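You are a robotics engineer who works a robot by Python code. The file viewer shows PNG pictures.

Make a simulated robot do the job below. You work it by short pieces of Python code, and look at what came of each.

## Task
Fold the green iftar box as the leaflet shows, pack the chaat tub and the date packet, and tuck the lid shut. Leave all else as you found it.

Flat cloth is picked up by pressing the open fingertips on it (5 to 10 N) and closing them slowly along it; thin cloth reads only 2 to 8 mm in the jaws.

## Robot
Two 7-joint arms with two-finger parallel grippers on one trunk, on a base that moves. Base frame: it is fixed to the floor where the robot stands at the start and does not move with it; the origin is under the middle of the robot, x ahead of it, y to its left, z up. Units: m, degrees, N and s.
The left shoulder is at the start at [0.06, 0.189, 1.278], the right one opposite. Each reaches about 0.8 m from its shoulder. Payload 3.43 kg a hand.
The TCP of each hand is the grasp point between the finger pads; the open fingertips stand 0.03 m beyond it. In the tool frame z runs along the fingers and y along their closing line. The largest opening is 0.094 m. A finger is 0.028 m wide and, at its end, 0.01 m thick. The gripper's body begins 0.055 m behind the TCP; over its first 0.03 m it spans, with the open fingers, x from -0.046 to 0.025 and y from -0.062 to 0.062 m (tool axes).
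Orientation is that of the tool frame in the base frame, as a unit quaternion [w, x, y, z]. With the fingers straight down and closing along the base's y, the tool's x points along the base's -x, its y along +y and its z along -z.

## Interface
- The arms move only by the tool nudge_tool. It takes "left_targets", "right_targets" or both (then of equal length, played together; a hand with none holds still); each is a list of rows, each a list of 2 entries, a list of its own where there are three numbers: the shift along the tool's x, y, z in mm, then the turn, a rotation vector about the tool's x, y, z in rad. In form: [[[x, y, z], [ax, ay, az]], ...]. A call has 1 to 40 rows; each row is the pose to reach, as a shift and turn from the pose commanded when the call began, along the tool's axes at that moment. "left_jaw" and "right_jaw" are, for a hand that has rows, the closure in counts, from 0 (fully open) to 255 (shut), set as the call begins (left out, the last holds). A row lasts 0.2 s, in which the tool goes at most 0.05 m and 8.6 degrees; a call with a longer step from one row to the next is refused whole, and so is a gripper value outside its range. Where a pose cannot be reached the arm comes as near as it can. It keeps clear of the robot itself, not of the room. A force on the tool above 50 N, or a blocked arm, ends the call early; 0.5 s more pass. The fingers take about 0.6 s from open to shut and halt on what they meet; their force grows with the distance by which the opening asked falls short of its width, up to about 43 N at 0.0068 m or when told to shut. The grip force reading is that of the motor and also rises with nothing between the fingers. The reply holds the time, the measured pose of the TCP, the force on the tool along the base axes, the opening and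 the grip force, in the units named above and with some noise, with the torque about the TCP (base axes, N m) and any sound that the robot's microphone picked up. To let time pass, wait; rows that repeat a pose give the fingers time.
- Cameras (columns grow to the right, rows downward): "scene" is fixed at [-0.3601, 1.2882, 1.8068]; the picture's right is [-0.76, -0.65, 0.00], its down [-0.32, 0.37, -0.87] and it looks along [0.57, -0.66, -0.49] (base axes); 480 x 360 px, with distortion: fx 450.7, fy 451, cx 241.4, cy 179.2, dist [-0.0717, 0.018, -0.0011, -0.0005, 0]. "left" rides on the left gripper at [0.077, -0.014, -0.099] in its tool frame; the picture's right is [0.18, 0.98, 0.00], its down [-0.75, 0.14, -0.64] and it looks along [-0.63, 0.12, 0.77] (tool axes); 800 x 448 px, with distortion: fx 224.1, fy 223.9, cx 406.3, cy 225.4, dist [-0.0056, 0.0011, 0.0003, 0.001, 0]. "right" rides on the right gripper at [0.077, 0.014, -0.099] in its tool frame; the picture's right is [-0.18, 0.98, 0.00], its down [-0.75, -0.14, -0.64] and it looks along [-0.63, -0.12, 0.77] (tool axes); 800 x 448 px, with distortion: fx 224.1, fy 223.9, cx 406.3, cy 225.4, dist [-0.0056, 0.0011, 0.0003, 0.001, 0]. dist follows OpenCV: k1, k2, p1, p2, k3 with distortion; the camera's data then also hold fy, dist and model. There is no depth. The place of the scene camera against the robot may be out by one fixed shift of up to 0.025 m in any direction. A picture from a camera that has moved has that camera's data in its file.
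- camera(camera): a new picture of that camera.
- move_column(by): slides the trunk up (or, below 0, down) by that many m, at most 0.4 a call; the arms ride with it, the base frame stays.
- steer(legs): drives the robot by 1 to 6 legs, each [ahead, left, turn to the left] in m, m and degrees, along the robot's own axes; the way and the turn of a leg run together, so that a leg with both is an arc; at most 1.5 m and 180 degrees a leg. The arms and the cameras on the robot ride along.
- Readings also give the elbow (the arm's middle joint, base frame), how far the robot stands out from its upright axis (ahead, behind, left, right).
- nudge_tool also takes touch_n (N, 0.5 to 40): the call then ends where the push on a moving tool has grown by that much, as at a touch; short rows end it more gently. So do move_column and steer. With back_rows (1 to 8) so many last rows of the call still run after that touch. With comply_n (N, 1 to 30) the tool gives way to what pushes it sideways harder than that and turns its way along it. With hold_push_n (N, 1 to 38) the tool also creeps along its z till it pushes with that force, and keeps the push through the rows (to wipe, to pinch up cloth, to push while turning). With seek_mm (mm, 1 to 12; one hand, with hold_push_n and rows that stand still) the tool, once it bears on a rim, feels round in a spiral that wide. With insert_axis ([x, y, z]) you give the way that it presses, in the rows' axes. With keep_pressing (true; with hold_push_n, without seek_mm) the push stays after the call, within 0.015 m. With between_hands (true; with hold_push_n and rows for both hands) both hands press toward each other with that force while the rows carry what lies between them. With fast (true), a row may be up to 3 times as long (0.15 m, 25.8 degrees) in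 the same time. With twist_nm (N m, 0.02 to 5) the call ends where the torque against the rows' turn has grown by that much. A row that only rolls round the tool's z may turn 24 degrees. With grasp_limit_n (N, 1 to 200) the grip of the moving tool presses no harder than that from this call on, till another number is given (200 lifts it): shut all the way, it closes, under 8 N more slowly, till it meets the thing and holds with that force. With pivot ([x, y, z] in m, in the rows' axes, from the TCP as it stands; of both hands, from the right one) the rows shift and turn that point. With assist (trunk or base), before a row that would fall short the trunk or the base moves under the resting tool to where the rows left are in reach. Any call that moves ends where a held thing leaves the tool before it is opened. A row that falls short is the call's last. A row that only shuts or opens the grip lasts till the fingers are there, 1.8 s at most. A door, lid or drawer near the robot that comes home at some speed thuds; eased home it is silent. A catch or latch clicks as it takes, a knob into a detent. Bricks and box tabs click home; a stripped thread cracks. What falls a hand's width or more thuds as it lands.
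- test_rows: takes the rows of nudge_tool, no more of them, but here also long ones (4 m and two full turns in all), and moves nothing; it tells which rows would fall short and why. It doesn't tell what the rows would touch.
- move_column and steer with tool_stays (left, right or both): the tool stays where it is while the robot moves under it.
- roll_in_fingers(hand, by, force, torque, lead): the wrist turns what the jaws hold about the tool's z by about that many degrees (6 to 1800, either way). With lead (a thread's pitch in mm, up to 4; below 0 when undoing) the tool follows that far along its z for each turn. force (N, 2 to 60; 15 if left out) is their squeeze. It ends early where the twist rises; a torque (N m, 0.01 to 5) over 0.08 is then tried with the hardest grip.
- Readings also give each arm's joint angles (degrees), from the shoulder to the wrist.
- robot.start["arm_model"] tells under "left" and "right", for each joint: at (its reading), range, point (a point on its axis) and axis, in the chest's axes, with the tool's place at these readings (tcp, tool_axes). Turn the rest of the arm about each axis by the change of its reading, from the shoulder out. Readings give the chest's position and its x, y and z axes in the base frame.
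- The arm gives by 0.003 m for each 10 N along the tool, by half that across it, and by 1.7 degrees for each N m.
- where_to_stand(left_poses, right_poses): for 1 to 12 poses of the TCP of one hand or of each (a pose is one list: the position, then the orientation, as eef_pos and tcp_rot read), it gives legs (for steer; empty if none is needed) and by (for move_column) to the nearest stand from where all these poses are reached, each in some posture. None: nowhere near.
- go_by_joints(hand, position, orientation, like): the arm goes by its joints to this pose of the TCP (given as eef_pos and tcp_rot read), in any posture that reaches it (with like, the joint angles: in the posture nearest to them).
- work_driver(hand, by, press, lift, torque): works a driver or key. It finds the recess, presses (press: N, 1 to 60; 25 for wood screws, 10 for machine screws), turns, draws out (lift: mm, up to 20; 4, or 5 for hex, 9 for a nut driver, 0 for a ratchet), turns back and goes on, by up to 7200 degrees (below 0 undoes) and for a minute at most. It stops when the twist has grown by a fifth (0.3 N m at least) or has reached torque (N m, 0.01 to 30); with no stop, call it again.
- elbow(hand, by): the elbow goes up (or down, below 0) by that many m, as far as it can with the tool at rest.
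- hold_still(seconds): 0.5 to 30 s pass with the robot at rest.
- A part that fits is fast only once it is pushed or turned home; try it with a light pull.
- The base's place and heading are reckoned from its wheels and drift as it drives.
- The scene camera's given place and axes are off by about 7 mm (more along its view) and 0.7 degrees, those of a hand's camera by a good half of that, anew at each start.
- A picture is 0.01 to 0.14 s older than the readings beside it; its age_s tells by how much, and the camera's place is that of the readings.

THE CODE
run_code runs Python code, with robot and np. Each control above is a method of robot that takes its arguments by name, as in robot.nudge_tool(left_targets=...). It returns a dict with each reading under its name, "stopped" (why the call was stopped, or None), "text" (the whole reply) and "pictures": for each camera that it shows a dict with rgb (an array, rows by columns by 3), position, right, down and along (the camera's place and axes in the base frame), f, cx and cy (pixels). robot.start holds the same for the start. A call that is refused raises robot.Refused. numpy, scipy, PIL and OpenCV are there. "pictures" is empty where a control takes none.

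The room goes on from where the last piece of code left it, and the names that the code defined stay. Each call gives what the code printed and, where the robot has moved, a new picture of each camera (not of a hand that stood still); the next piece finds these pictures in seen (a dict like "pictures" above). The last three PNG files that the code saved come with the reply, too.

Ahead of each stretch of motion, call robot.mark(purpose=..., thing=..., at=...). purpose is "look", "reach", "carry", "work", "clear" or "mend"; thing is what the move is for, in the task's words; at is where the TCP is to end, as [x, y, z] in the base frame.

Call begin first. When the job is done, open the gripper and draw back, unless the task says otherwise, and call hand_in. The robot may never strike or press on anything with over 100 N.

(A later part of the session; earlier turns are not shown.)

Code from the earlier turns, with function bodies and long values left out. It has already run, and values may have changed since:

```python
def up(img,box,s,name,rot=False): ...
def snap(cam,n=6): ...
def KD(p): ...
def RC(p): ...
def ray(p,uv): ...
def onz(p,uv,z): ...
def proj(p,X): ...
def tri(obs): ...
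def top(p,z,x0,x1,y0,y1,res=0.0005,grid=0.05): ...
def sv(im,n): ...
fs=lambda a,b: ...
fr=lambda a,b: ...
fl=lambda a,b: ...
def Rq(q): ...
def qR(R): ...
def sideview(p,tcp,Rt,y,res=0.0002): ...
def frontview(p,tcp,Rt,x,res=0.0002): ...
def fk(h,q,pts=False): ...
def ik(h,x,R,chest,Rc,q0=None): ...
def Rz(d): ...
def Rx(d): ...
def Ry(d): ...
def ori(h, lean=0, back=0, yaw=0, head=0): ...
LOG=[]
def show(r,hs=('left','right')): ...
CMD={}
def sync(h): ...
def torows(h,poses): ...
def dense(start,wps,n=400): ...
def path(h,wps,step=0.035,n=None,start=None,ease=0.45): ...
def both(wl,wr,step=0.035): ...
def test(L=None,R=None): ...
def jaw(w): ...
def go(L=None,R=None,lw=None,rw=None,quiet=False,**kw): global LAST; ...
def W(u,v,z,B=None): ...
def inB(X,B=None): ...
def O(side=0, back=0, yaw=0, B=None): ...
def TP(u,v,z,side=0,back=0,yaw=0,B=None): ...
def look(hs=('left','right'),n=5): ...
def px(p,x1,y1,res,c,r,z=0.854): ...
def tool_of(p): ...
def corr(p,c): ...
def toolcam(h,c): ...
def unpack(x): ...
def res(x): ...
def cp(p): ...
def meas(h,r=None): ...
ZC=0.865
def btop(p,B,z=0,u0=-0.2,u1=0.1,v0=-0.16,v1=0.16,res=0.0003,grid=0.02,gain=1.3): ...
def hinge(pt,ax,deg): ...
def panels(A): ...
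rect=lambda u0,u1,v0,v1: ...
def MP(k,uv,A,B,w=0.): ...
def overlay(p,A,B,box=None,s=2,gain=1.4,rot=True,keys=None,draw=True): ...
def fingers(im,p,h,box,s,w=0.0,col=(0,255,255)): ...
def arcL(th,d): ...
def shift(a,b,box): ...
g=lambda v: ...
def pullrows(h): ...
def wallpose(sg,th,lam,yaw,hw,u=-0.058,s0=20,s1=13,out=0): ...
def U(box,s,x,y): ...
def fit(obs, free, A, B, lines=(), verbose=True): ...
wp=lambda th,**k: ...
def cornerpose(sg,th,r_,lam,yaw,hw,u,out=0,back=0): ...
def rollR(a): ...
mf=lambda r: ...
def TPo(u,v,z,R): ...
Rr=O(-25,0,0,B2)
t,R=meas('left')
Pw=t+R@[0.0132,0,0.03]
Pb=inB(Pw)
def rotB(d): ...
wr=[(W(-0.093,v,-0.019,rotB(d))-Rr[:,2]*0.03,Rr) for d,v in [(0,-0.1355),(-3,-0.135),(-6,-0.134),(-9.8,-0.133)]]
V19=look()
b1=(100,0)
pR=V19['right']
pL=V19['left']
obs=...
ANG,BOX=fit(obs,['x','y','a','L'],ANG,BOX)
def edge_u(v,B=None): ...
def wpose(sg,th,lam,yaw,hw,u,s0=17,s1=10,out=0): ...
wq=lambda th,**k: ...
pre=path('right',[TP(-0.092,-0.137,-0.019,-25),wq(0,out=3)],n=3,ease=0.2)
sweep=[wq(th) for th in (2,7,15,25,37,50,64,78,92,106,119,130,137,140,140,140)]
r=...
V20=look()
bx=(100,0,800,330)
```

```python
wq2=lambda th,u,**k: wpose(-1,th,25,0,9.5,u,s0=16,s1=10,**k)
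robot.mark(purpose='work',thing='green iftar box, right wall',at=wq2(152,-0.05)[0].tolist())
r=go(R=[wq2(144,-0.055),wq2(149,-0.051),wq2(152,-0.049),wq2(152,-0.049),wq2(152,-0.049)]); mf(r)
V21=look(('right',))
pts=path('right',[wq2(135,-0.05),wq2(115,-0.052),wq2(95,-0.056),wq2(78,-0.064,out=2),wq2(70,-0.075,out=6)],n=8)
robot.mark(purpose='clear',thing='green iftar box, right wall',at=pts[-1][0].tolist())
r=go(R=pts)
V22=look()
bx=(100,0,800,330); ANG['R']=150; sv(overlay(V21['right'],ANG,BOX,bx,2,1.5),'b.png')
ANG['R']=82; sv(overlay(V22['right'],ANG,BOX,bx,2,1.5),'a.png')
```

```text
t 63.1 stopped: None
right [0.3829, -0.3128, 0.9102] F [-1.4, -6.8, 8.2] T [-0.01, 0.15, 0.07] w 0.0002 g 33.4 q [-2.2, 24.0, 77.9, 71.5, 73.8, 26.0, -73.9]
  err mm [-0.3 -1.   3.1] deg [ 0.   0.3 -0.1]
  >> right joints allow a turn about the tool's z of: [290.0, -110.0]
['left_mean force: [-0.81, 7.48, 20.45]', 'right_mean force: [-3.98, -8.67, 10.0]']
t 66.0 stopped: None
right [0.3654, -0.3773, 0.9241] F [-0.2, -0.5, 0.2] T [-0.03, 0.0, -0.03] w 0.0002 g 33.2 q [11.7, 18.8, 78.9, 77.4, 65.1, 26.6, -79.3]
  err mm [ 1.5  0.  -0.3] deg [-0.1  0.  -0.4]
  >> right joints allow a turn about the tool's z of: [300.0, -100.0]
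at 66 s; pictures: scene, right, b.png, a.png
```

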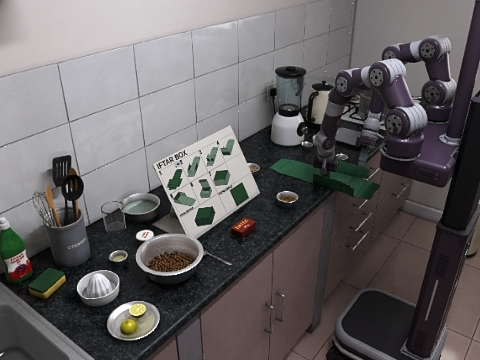

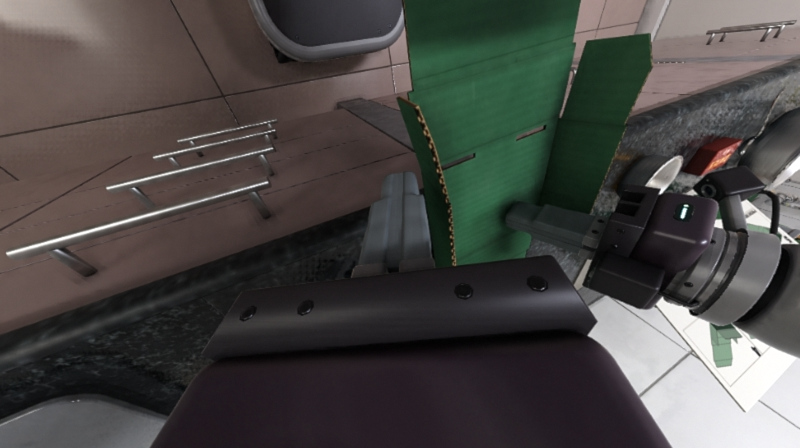

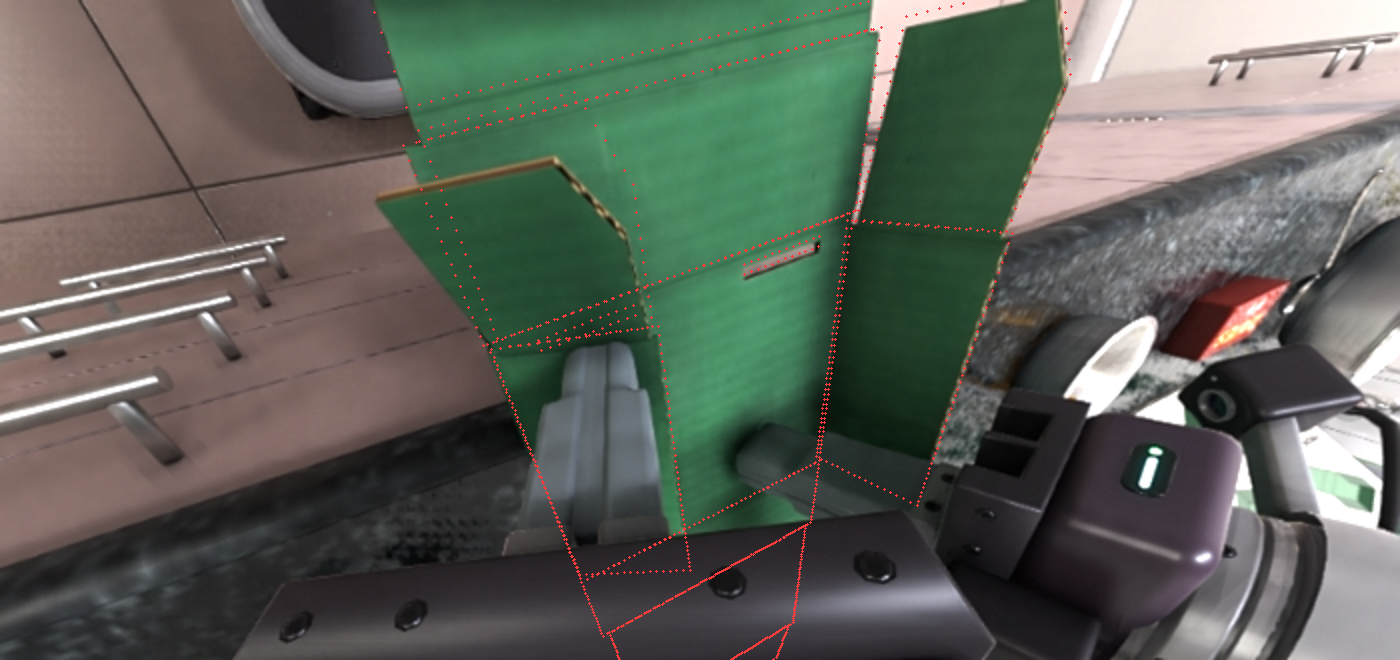

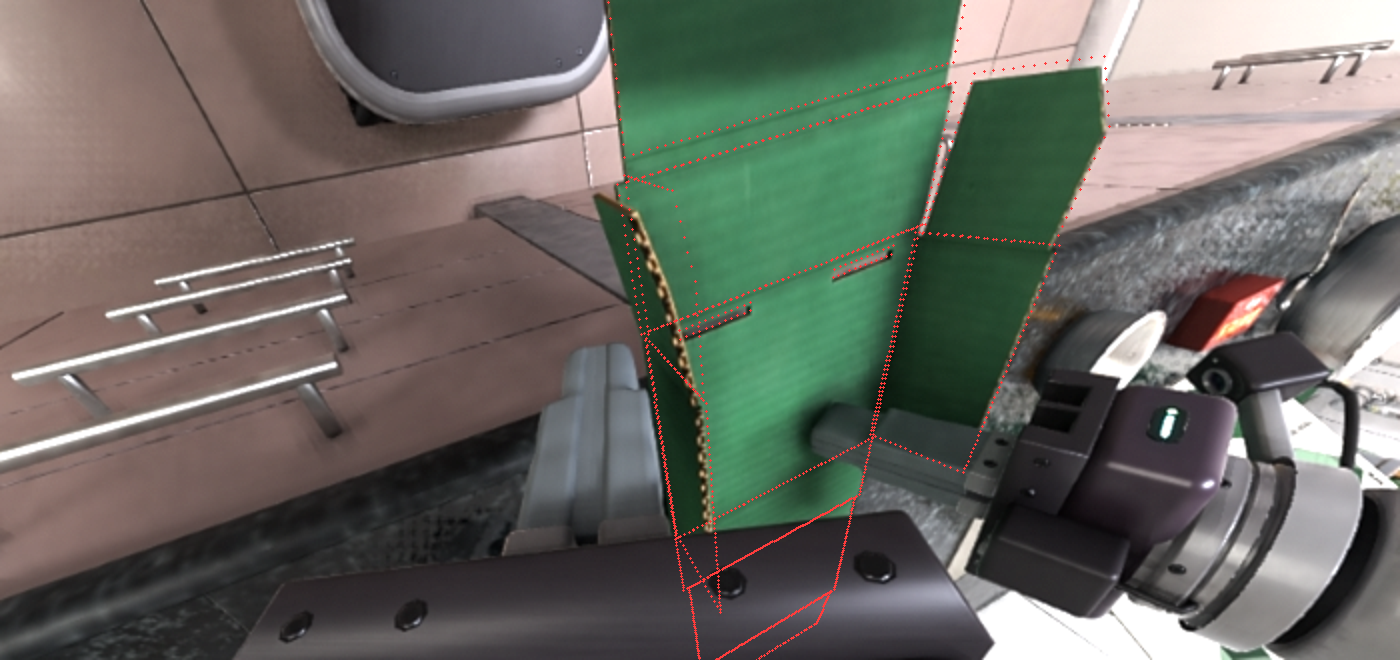

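```python
b1=(100,0);pR=V22['right']
obs=[(pR,'base',(-59.2,-23.8),U(b1,2,751,310)),(pR,'base',(-59.2,23.8),U(b1,2,834,277)),(pR,'base',(-59.2,60.2),U(b1,2,892,254)),
(pR,'eL',(-122.7,80),U(b1,2,973,82)),(pR,'eL',(-122.7,120),U(b1,2,1099,68)),(pR,'L',(-63,132),U(b1,2,1053,246)),(pR,'eR',(-122.7,-80,-1.2),U(b1,2,596,195)),(pR,'eR',(-122.7,-120,-1.2),U(b1,2,636,215))]
ANG,BOX=fit(obs,['x','y','a','L','R','eL','eR'],ANG,BOX,lines=[(pR,'R',(64,-132,-1.2),(-63,-132,-1.2),U(b1,2,708,525)),(pR,'R',(64,-132,-1.2),(-63,-132,-1.2),U(b1,2,697,410))])
WE=0.042
def earpose(sg,phi,a,lean=0,z=0.027):
    f=np.radians(phi); c=np.array([-63-a*np.cos(f)-1.25*np.sin(f),a*np.sin(f)-1.25*np.cos(f)])-np.array([13.2,5 if phi<=90 else -5])
    n=c[1]-5-WE*500
    return TP(c[0]/1000,sg*(76.5-n)/1000,z,sg*lean)
def earpath(sg):
    return [earpose(sg,0,33,3),earpose(sg,25,36),earpose(sg,50,39),earpose(sg,72,42),earpose(sg,90,43),earpose(sg,112,35),TP(-0.049,sg*0.0715,0.027),TP(-0.045,sg*0.0755,0.027)]
sync('right')
st_=TP(-0.108,-0.134,0.027,-6)
pre=path('right',[st_],step=0.03)
sw=path('right',earpath(-1),start=st_,n=12)
test(R=pre+sw); print([(inB(p)*1000).round(0).tolist() for p,R in pre+sw])
```

```text
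{'x': 426.3, 'y': -248.1, 'a': 7.5, 'L': 80.9, 'R': 80.3, 'eL': -11.1, 'eR': -8.5} res [-0.3  0.9 -0.3  0.7 -0.2  0.5 -0.1 -0.6  0.3 -1.   0.3  3.7  1.1 -0.5
 -1.1  0.  -0.  -0.9]
every row is in reach
[[-81.0, -123.0, 61.0], [-88.0, -127.0, 60.0], [-96.0, -131.0, 59.0], [-103.0, -135.0, 58.0], [-108.0, -137.0, 57.0], [-108.0, -130.0, 57.0], [-109.0, -121.0, 57.0], [-109.0, -111.0, 57.0], [-110.0, -99.0, 57.0], [-108.0, -88.0, 57.0], [-101.0, -77.0, 57.0], [-91.0, -68.0, 57.0], [-79.0, -65.0, 57.0], [-68.0, -64.0, 57.0], [-58.0, -67.0, 57.0], [-50.0, -71.0, 57.0], [-45.0, -75.0, 57.0]]
at 66 s; pictures: scene
```

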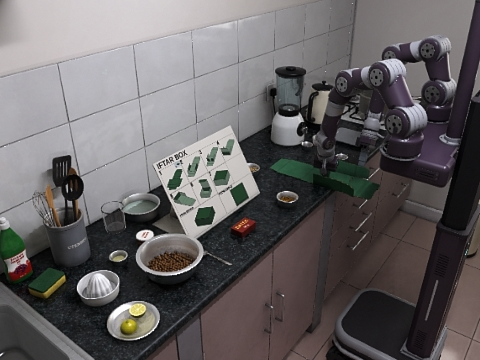

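```python
WE=0.056
def earpath(sg):
    return [earpose(sg,0,33,3),earpose(sg,25,36),earpose(sg,50,39),earpose(sg,72,42),earpose(sg,90,43),earpose(sg,108,39),TP(-0.052,sg*0.074,0.027),TP(-0.045,sg*0.0755,0.027)]
st_=TP(-0.108,-0.139,0.027,-6)
pre=path('right',[st_],step=0.035)
sw=path('right',earpath(-1),start=st_,n=11); print([(inB(p)*1000).round(0).tolist() for p,R in sw])
robot.mark(purpose='work',thing='green iftar box, right ear',at=sw[-1][0].tolist())
r=go(R=pre,quiet=True)
r=go(R=sw,rw=WE)
V23=look()
ANG['eR']=130
bx=(100,0,800,330); sv(overlay(V23['right'],ANG,BOX,bx,2,1.5),'a.png')
```

```text
[[-108.0, -135.0, 57.0], [-109.0, -125.0, 57.0], [-109.0, -114.0, 57.0], [-109.0, -101.0, 57.0], [-104.0, -89.0, 57.0], [-96.0, -78.0, 57.0], [-83.0, -73.0, 57.0], [-71.0, -69.0, 57.0], [-61.0, -69.0, 57.0], [-52.0, -74.0, 57.0], [-45.0, -75.0, 57.0]]
t 70.0 stopped: None
right [0.3904, -0.3289, 0.9193] F [-1.0, -0.2, -0.6] T [0.04, 0.04, 0.07] w 0.056 g 0.2 q [-16.0, 34.9, 48.7, 96.3, 76.7, 0.1, -64.9]
  err mm [-1.6 -1.4  0.1] deg [ 0.  -0.2  0.3]
  >> right joints allow a turn about the tool's z of: [320.0, -340.0]
at 70 s; pictures: scene, right, left, a.png
```

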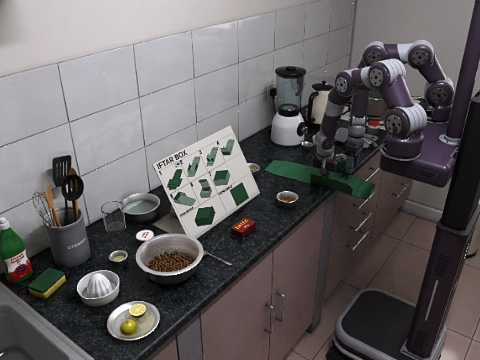

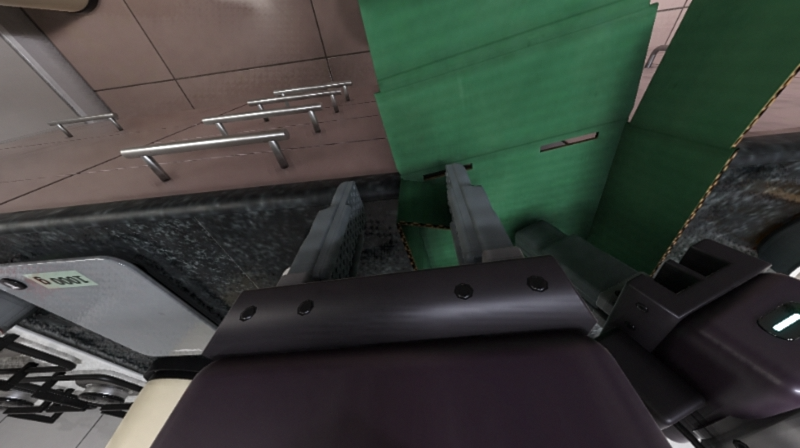

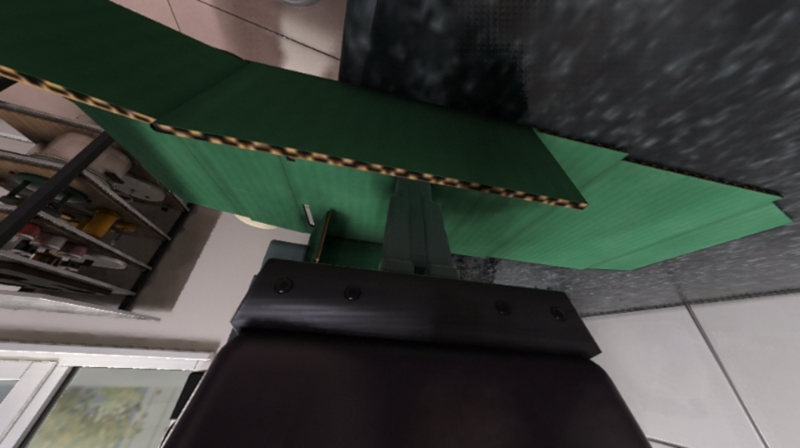

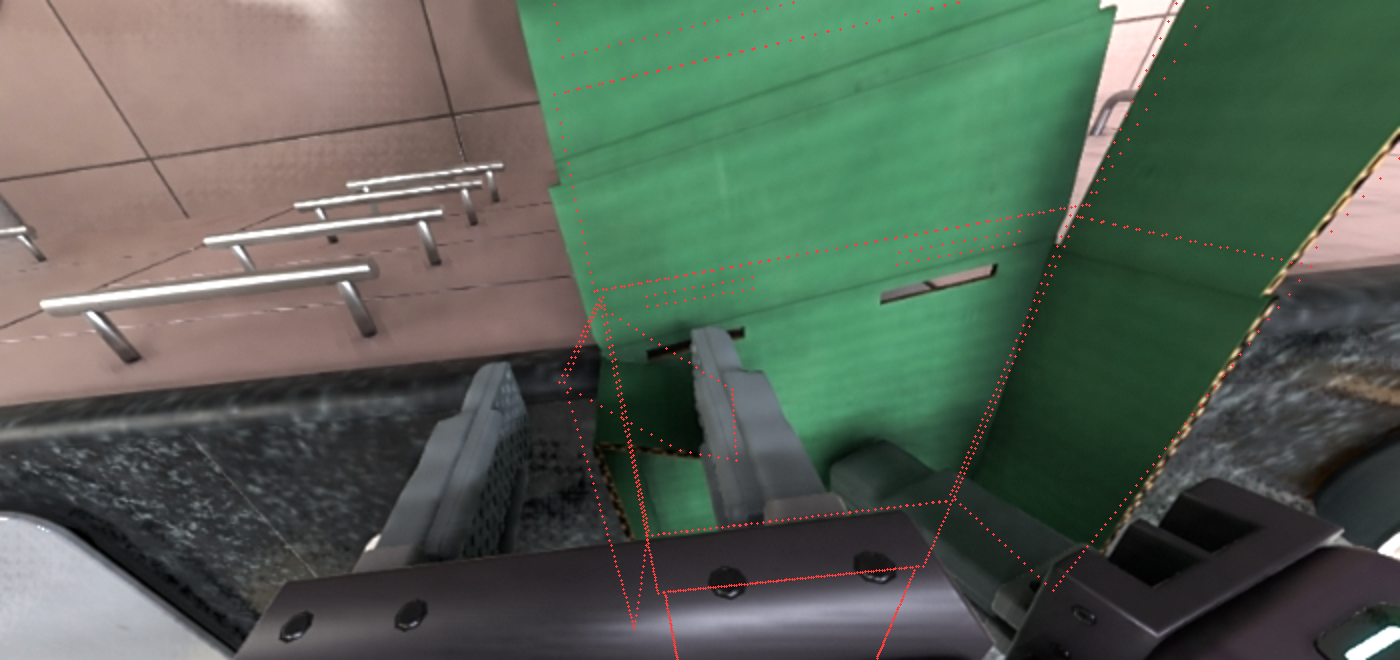

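```python
for l in LOG[-4:]: print(l['clock'],l['left_eef_pos'],l['left_force'],l['right_force'],l['chest position'],l['left_joint angles'])
b1=(100,0);pR=V23['right']
obs=[(pR,'base',(-59.2,-60.2),U(b1,2,647,355)),(pR,'base',(-59.2,-23.8),U(b1,2,745,332)),(pR,'base',(-59.2,23.8),U(b1,2,880,299)),(pR,'base',(-59.2,60.2),U(b1,2,997,270)),
(pR,'L',(-63,132),U(b1,2,1266,295)),(pR,'R',(-63,-131,-1.2),U(b1,2,598,450)),(pR,'F',(-122,-77.7),U(b1,2,550,188))]
Bold=BOX
ANG,BOX=fit(obs,['x','y','a','L','R','eR','F'],ANG,BOX,lines=[(pR,'eR',(-63,-130.3,-1.2),(-102,-130.3,-1.2),U(b1,2,695,455)),(pR,'R',(64,-132,-1.2),(-63,-132,-1.2),U(b1,2,628,533))])
print(inB(meas('left')[0]),inB(meas('right')[0]))
bx=(100,0,800,330); sv(overlay(V23['right'],ANG,BOX,bx,2,1.5),'a.png')
```

```text
63.1 [0.4445, -0.2095, 0.8956] [-2.0, 6.6, 20.6] [-1.4, -6.8, 8.2] [0.046, -0.2413, 1.2832] [-19.4, 38.5, 62.2, 65.6, 78.3, 16.7, -135.9]
66.0 [0.4466, -0.2094, 0.896] [-1.9, 5.7, 21.2] [-0.2, -0.5, 0.2] [0.0478, -0.2405, 1.2835] [-19.4, 38.5, 62.2, 65.6, 78.4, 16.9, -135.9]
67.3 [0.4468, -0.2095, 0.896] [-1.7, 3.4, 21.1] [-0.5, 0.4, -0.7] [0.0476, -0.2405, 1.2835] [-19.3, 38.7, 61.9, 65.7, 78.1, 17.1, -135.7]
70.0 [0.4497, -0.2098, 0.8958] [3.3, 1.5, 22.6] [-1.0, -0.2, -0.6] [0.0469, -0.2401, 1.2821] [-19.4, 38.6, 62.3, 64.9, 78.6, 17.0, -136.0]
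{'x': 440.9, 'y': -242.7, 'a': 13.4, 'L': 81.4, 'R': 88.2, 'eR': 111.2, 'F': -12.1} res [ 0.3  0.9 -0.6  0.1  0.6 -0.9 -0.4 -1.   0.3  2.2 -0.9 -1.2 -0.   0.4
  0.  -0.8]
[0.01601672 0.02805348 0.0326624 ] [-0.06991814 -0.07329533  0.05711207]
at 70 s; pictures: a.png
```

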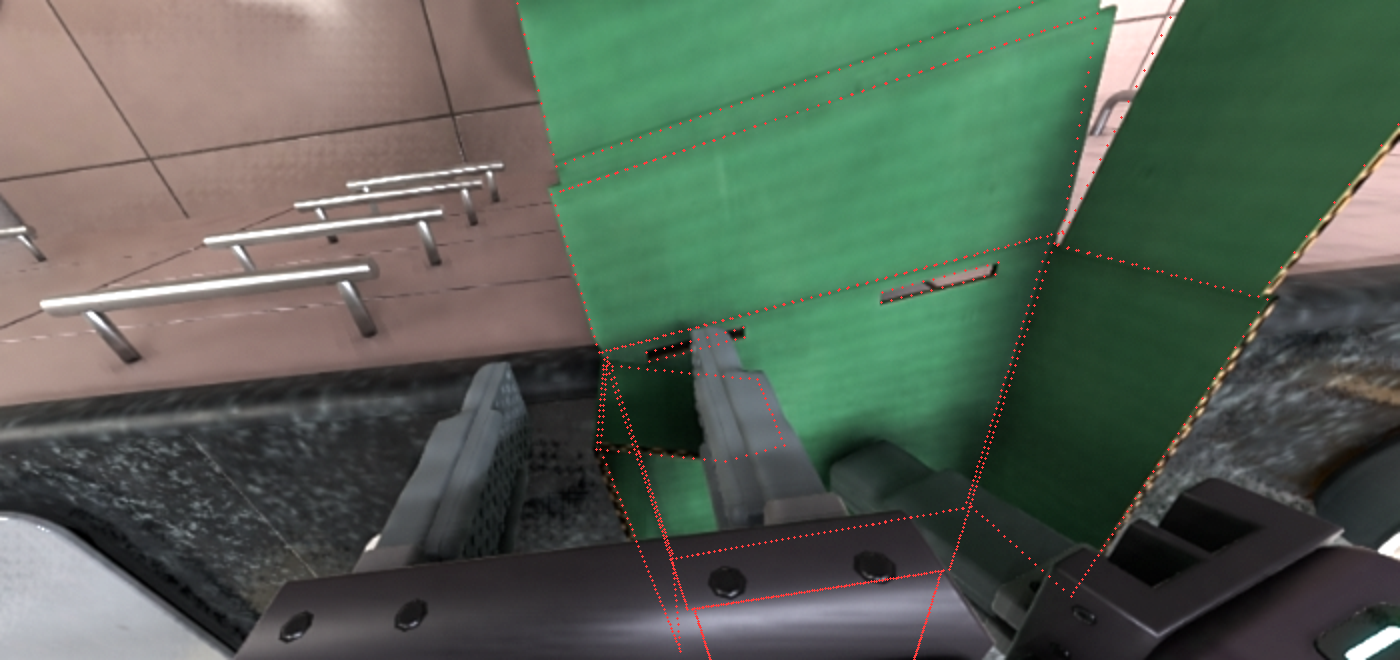

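```python
sync('right')
pts=path('right',[TP(-0.055,-0.075,0.028),TP(-0.045,-0.0755,0.028)],n=4)
robot.mark(purpose='work',thing='green iftar box, right ear',at=pts[-1][0].tolist())
test(R=pts)
r=go(R=pts,touch_n=6)
if not r['stopped']:
    r=go(R=[pts[-1]]*3,rw=0.012,grasp_limit_n=10); mf(r)
V24=look()
ANG['eR']=165;ANG['R']=90
bx=(100,0,800,330); sv(overlay(V24['right'],ANG,BOX,bx,2,1.5),'a.png')
```

```text
every row is in reach
t 72.4 stopped: None
right [0.4146, -0.3249, 0.9211] F [-0.3, 0.8, 0.4] T [0.03, 0.0, 0.03] w 0.0562 g 0.2 q [-15.3, 47.3, 27.9, 105.0, 72.6, 0.1, -67.4]
  err mm [-0.3  1.2 -0.1] deg [0.1 0.2 0.2]
  >> right joints allow a turn about the tool's z of: [330.0, -340.0]
t 77.0 stopped: None
right [0.4148, -0.3249, 0.9209] F [0.8, 0.3, 1.2] T [0.02, 0.02, -0.02] w 0.0121 g 1.0 q [-15.2, 47.2, 28.1, 104.8, 72.2, 0.3, -67.1]
  err mm [-0.   1.2 -0.2] deg [0.2 0.2 0.1]
  >> right joints allow a turn about the tool's z of: [330.0, -340.0]
['left_mean force: [2.91, 1.76, 22.55]', 'right_mean force: [-0.14, 0.08, 0.31]']
at 77 s; pictures: scene, right, a.png
```

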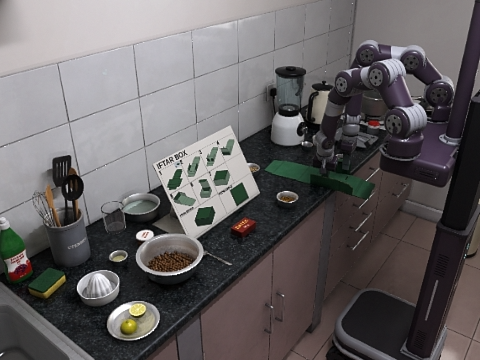

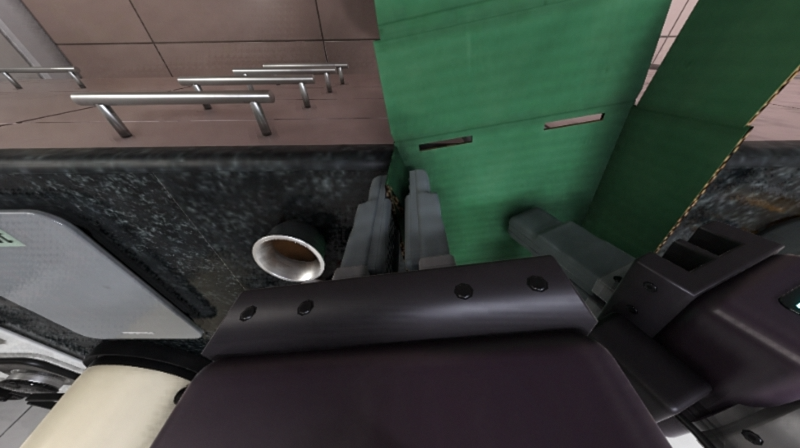

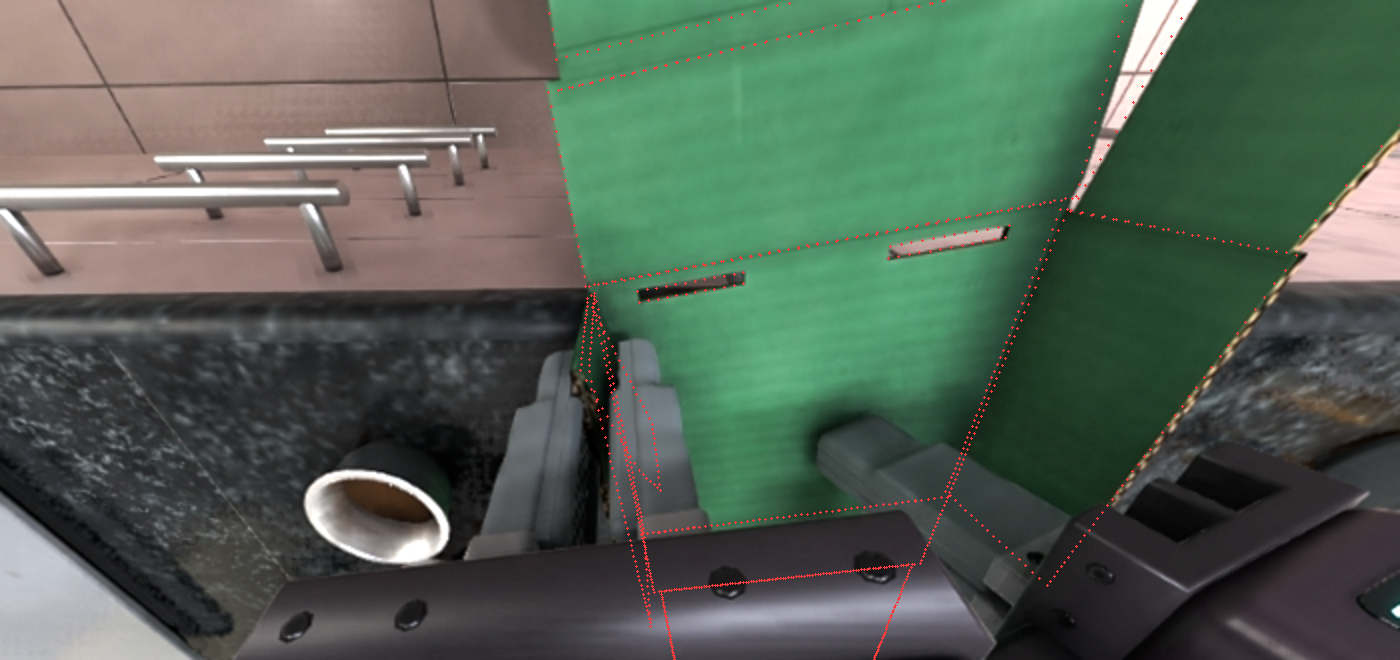

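```python
sync('left');sync('right')
CMD['left']=(CMD['left'][0]+CMD['left'][1][:,2]*0.006,CMD['left'][1])
B3=dict(c=np.array([0.498,-0.236]),a=3.5,z=ZC)
pr,Rr=CMD['right']; prb=inB(pr)
goalR=(W(*prb,B=B3)+[0,0,0.001],Rz(B3['a']-BOX['a'])@Rr)
wl=[TP(0.016,0.025,0.035,19,0,-90),TP(0.012,0.045,0.078,17,0,-80),TP(-0.075,0.125,0.085,12,0,-40,B=B3),TP(-0.108,0.150,0.032,10,0,0,B=B3)]
Lp=path('left',wl,step=0.04); n=len(Lp); k=5
Rp=[CMD['right']]*k+path('right',[goalR],n=n-k-2,ease=0.8); Rp+=[Rp[-1]]*2
print(n); test(Lp,Rp)
for a,b in zip(Lp,Rp): print((inB(a[0]+a[1][:,2]*0.03)*1000).round(0),(inB(a[0]+a[1][:,2]*0.03,B3)*1000).round(0),(inB(b[0])*1000).round(0))
```

```text
16
every row is in reach
[16. 20. 18.] [-45.  19.  18.] [-45. -74.  58.]
[16. 27. 41.] [-46.  26.  41.] [-45. -74.  58.]
[14. 36. 67.] [-50.  35.  67.] [-45. -74.  58.]
[12. 49. 79.] [-54.  47.  79.] [-45. -74.  58.]
[10. 65. 81.] [-59.  63.  81.] [-45. -74.  58.]
[10. 86. 83.] [-63.  83.  83.] [-43. -74.  58.]
[  9. 107.  84.] [-67. 103.  84.] [-38. -74.  58.]
[  7. 123.  85.] [-72. 119.  85.] [-32. -74.  58.]
[  3. 133.  85.] [-77. 128.  85.] [-26. -73.  58.]
[ -1. 139.  81.] [-82. 134.  81.] [-19. -73.  58.]
[ -5. 145.  75.] [-87. 139.  75.] [-12. -73.  59.]
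[ -9. 150.  67.] [-92. 143.  67.] [ -6. -73.  59.]
[-13. 154.  58.] [-97. 146.  58.] [ -2. -72.  59.]
[-17. 157.  48.] [-101.  148.   48.] [  0. -72.  59.]
[-20. 159.  39.] [-105.  150.   39.] [  0. -72.  59.]
[-23. 160.  32.] [-108.  150.   32.] [  0. -72.  59.]
at 77 s; pictures: scene
```

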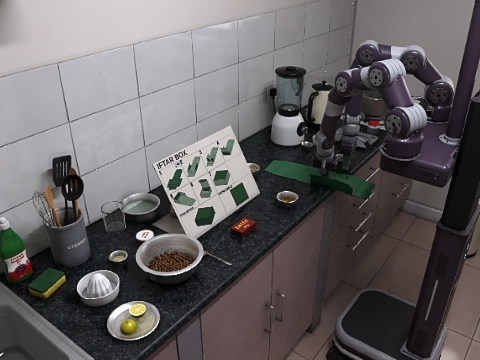

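```python
robot.mark(purpose='carry',thing='green iftar box',at=goalR[0].tolist())
r=go(Lp,Rp,rw=0.008)
BOX=dict(B3); ANG.update(eR=172,F=0)
V25=look()
bx=(100,0,800,330); sv(overlay(V25['right'],ANG,BOX,bx,2,1.5),'a.png')
bx=(50,0,750,330); sv(overlay(V25['left'],ANG,BOX,bx,2,1.5),'b.png')
```

```text
t 81.6 stopped: None
left [0.3762, -0.0849, 0.9221] F [-1.1, 0.1, 0.9] T [0.04, -0.07, 0.05] w 0.0 g 33.1 q [-3.7, 35.8, 62.0, 82.2, 90.1, 9.8, -86.6]
right [0.4572, -0.3114, 0.9221] F [-2.4, -0.4, 3.5] T [-0.01, 0.01, -0.01] w 0.008 g 1.1 q [-14.9, 76.3, -11.9, 114.4, 70.5, 0.3, -55.7]
  err mm [-2.   0.5 -4. ] deg [ 0.1  0.7 -0.2]
  err mm [-0.5  0.9  0.9] deg [ 0.3 -0.9 -0.2]
  >> left joints allow a turn about the tool's z of: [140.0, -310.0]
  >> right joints allow a turn about the tool's z of: [160.0, -190.0]
at 82 s; pictures: scene, right, left, a.png, b.png
```

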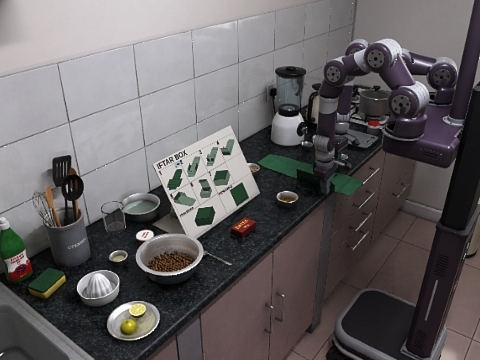

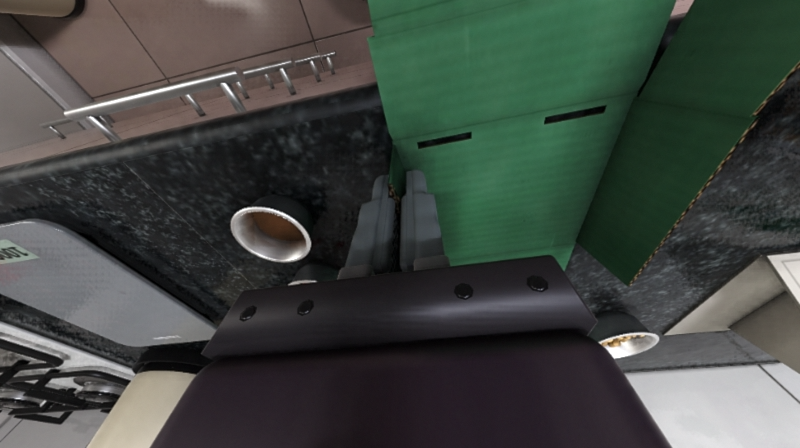

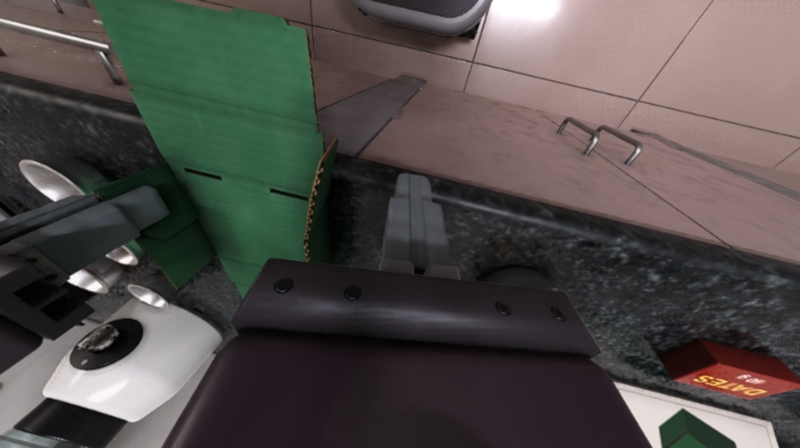

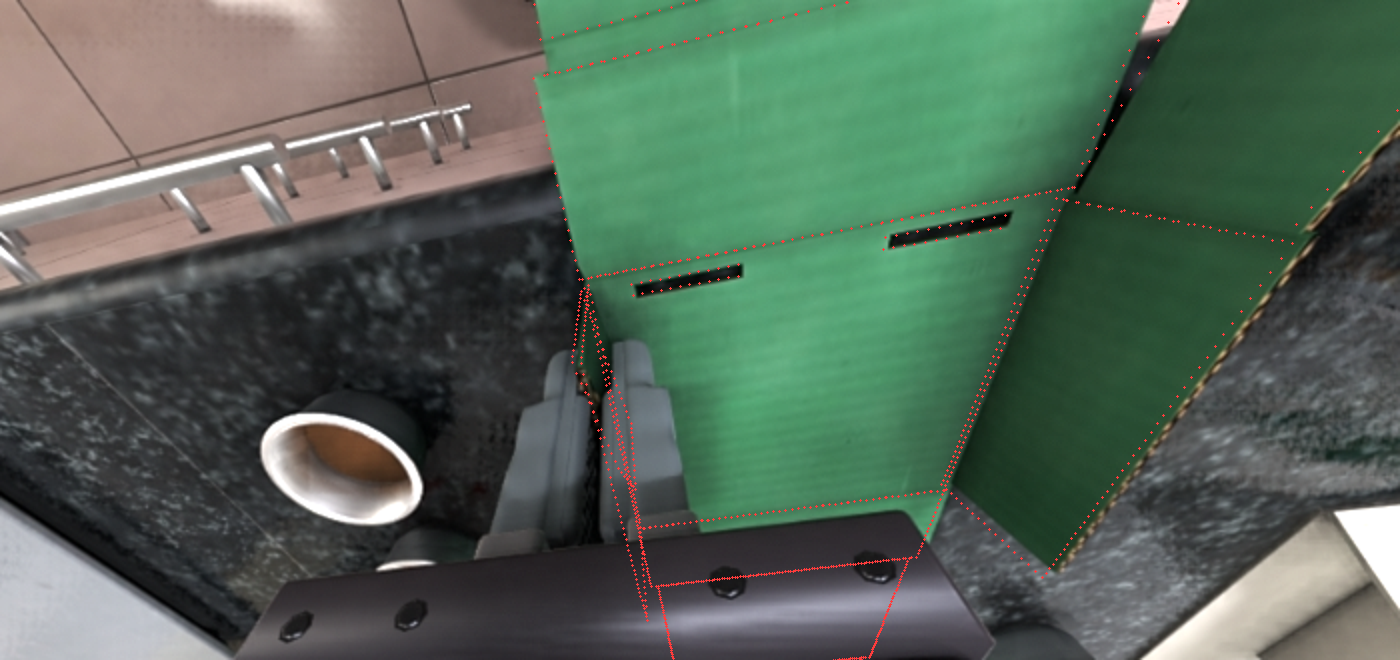

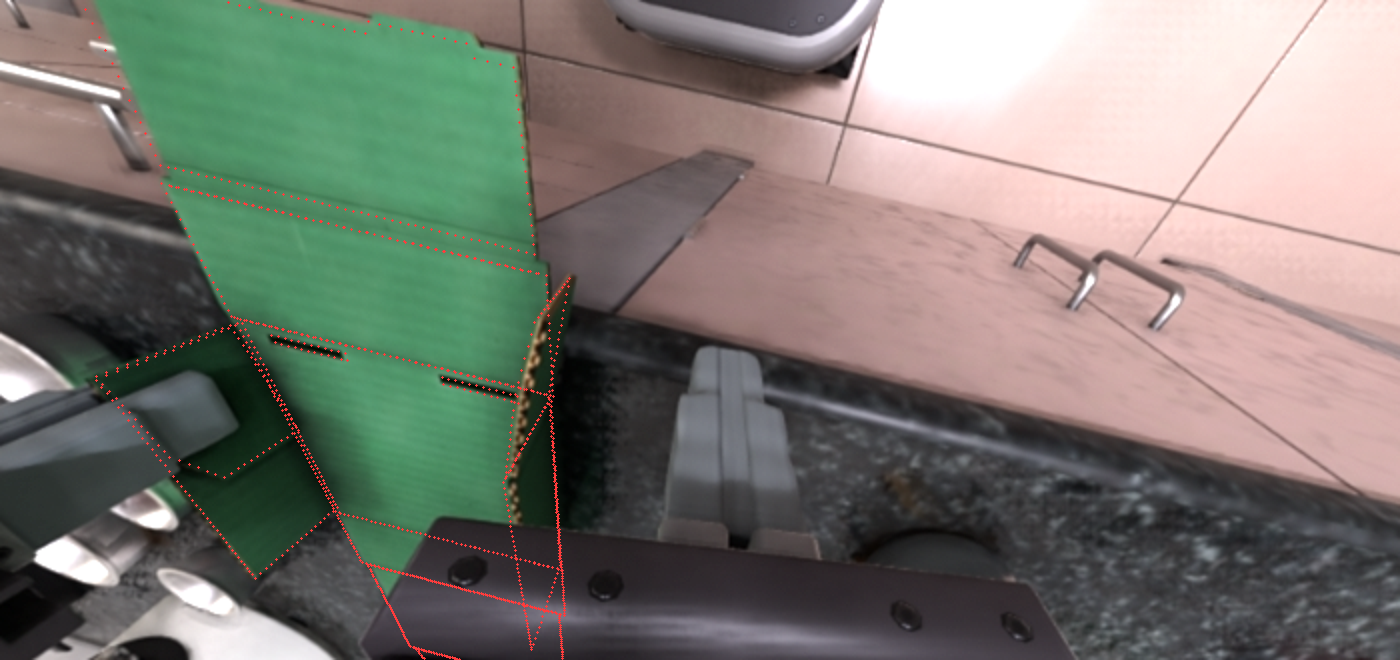

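```python
r=robot.hold_still(seconds=0.5); LAST=r; mf(r); show(r)
sync('right'); sync('left')
wr=[TP(-0.040,-0.056,0.034),TP(-0.030,-0.052,0.072,-5,0,15)]
w2=[TP(0.01,-0.04,0.07,-14,0,65),TP(0.035,-0.028,0.010,-20,0,90)]
p1=path('right',wr,step=0.03); p2=path('right',w2,step=0.04,start=p1[-1]); print(len(p1),len(p2))
test(R=p1+p2)
```

```text
['left_mean force: [-0.19, 0.13, 0.05]', 'right_mean force: [-0.1, -0.16, 0.32]']
t 82.8 stopped: None
left [0.3763, -0.0849, 0.9222] F [-0.6, -0.4, -0.2] T [0.01, -0.01, 0.02] w 0.0 g 33.1 q [-3.7, 40.4, 65.3, 74.5, 91.0, 9.8, -87.6]
right [0.4593, -0.3111, 0.9215] F [-0.8, -0.6, 0.1] T [-0.01, 0.05, 0.02] w 0.008 g 1.0 q [-14.9, 81.4, -12.0, 109.9, 66.5, 0.4, -51.5]
5 14
every row is in reach
at 83 s; pictures: scene
```

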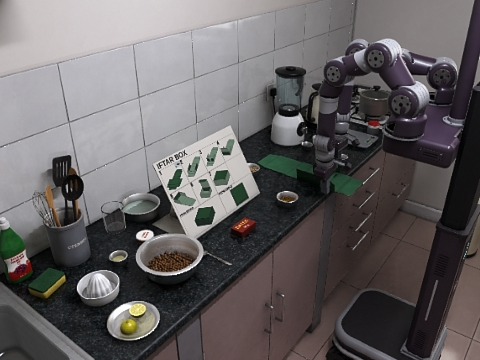

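```python
sync('right')
p1=path('right',[TP(-0.060,-0.058,0.029,-2),TP(-0.062,-0.052,0.042,-4),TP(-0.050,-0.048,0.080,-8,0,8)],n=7,ease=0.3)
test(R=p1)
robot.mark(purpose='clear',thing='green iftar box, right ear',at=p1[-1][0].tolist())
r=go(R=p1,rw=0.08,grasp_limit_n=200)
ANG.update(eR=90,R=81)
V26=look()
bx=(100,0,800,330); sv(overlay(V26['right'],ANG,BOX,bx,2,1.5),'a.png')
bx=(0,0,450,330); sv(overlay(V26['left'],ANG,BOX,bx,3,1.5),'b.png')
```

```text
every row is in reach
t 85.2 stopped: None
right [0.4494, -0.2899, 0.9738] F [-0.7, 0.1, 0.4] T [0.01, -0.03, 0.03] w 0.0794 g 0.1 q [-14.6, 62.8, -11.9, 123.1, 59.9, 8.5, -52.9]
  err mm [-2.6  0.4 -0.1] deg [-0.5  0.2  0. ]
  >> right joints allow a turn about the tool's z of: [230.0, -160.0]
at 85 s; pictures: scene, right, a.png, b.png
```

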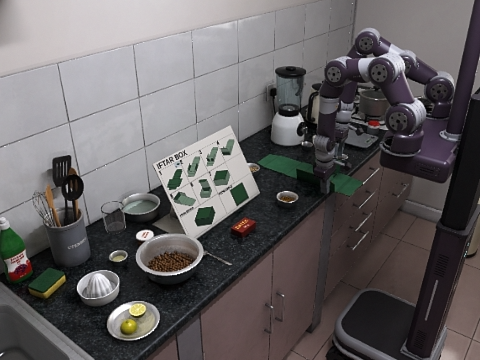

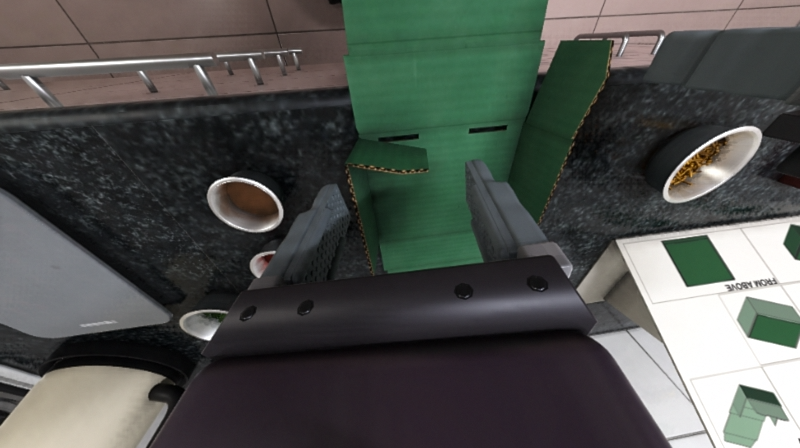

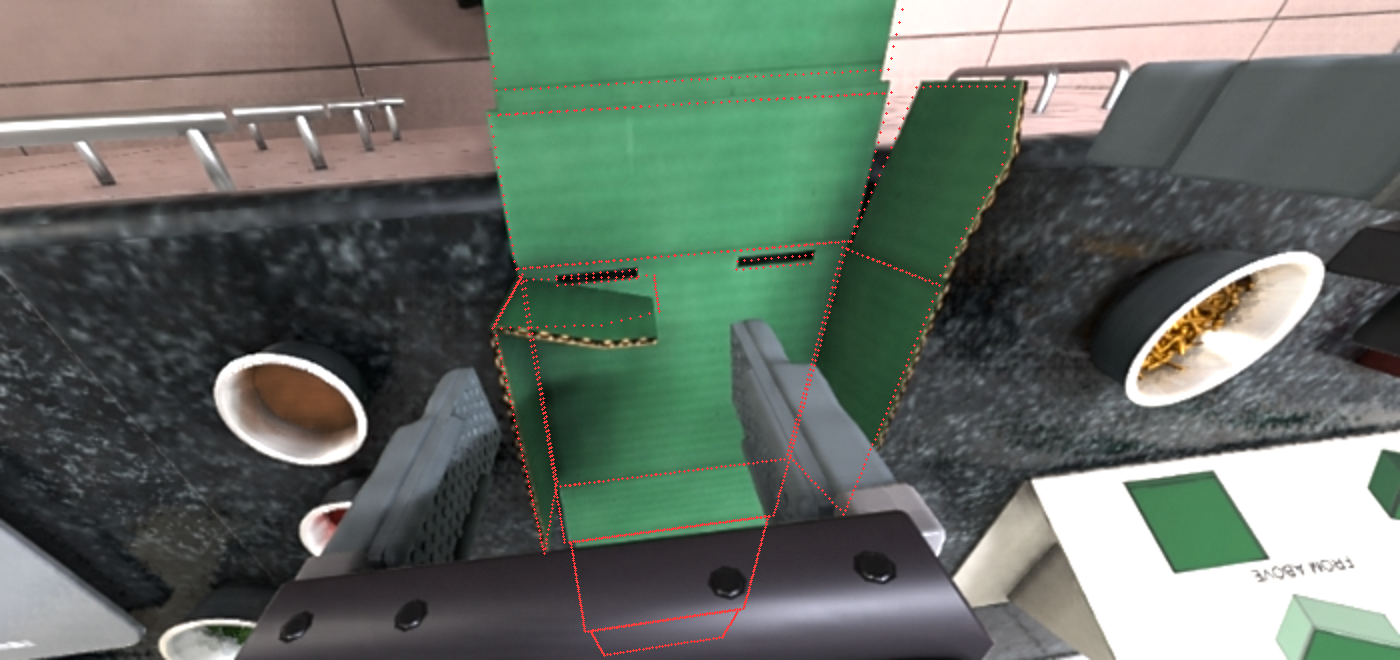

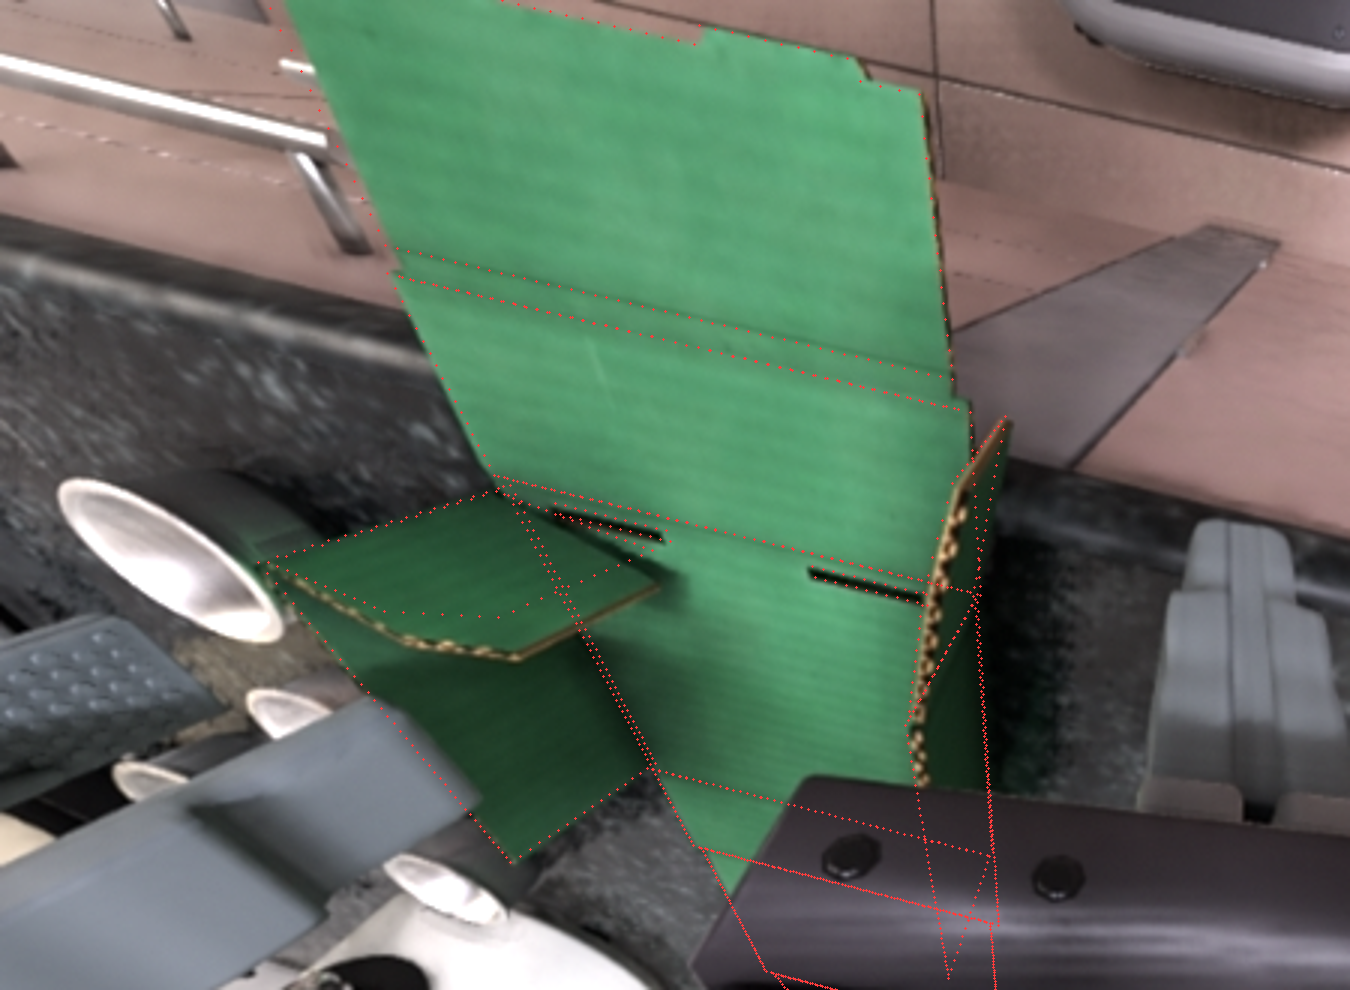

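```python
pR=V26['right'];pL=V26['left'];b1=(100,0);b2=(0,0)
obs=[(pR,'base',(-59.2,-60.2),U(b1,2,557,279)),(pR,'base',(-59.2,-23.8),U(b1,2,638,273)),(pR,'base',(-59.2,23.8),U(b1,2,738,262)),(pR,'base',(-59.2,60.2),U(b1,2,815,256)),
(pR,'eR',(-122.7,-120,-1.2),U(b1,2,657,341)),(pL,'eR',(-122.7,-120,-1.2),U(b2,3,520,656)),(pL,'eR',(-122.7,-80,-1.2),U(b2,3,660,587)),(pL,'R',(64.3,-132),U(b2,3,513,862)),(pR,'eL',(-122.7,120,-1.2),U(b1,2,1025,82)),(pR,'L',(-63,132,-1.2),U(b1,2,944,286)),(pL,'base',(-59.2,23.8),U(b2,3,810,573))]
ANG,BOX=fit(obs,['x','y','a','L','R','eR','eL'],ANG,BOX)
sync('right')
wr=[TP(-0.030,-0.032,0.080,-11,0,50),TP(-0.022,-0.025,0.050,-12,0,88),TP(-0.034,-0.024,0.032,-12,0,90),TP(-0.078,-0.024,0.031,-12,0,90)]
p1=path('right',wr,step=0.04); p2=path('right',[TP(0.0,-0.026,0.026,-17,0,90),TP(0.035,-0.028,0.008,-20,0,90)],start=p1[-1],step=0.035)
print(len(p1),len(p2)); test(R=p1+p2)
```

```text
{'x': 497.1, 'y': -235.0, 'a': 3.8, 'L': 81.7, 'R': 81.0, 'eR': 103.9, 'eL': -13.5} res [ 0.8  0.2 -0.1 -0.5  0.2  0.5 -0.9  0.2 -0.9  0.7 -0.2 -0.5  1.3 -0.9
  0.   0.2 -0.2  0.6 -0.  -2.1  1.8 -1. ]
17 5
every row is in reach
at 85 s; pictures: scene
```

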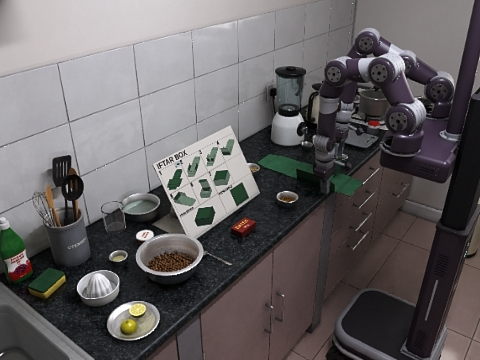

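```python
p1=path('right',wr[:3],step=0.042,ease=0.25)
p1+=[TP(u,-0.024,0.031,-12,0,90) for u in (-0.048,-0.062,-0.073,-0.078,-0.078,-0.068,-0.048,-0.028,-0.018)]
robot.mark(purpose='mend',thing='green iftar box, right ear',at=TP(-0.078,-0.024,0.031,-12,0,90)[0].tolist())
r=go(R=p1,rw=0.0)
V27=look()
ANG['eR']=90
bx=(0,0,450,330); sv(overlay(V27['left'],ANG,BOX,bx,3,1.5),'b.png')
```

```text
t 91.2 stopped: None
right [0.4841, -0.2669, 0.9218] F [-0.4, -0.7, 0.4] T [-0.01, 0.02, -0.02] w 0.0001 g 33.6 q [-13.8, 68.8, -2.2, 104.1, 61.0, 13.6, -136.5]
  err mm [ 2.5 -1.8 -0.1] deg [ 0.2  0.4 -0. ]
  >> right joints allow a turn about the tool's z of: [310.0, -70.0]
at 91 s; pictures: scene, right, b.png
```

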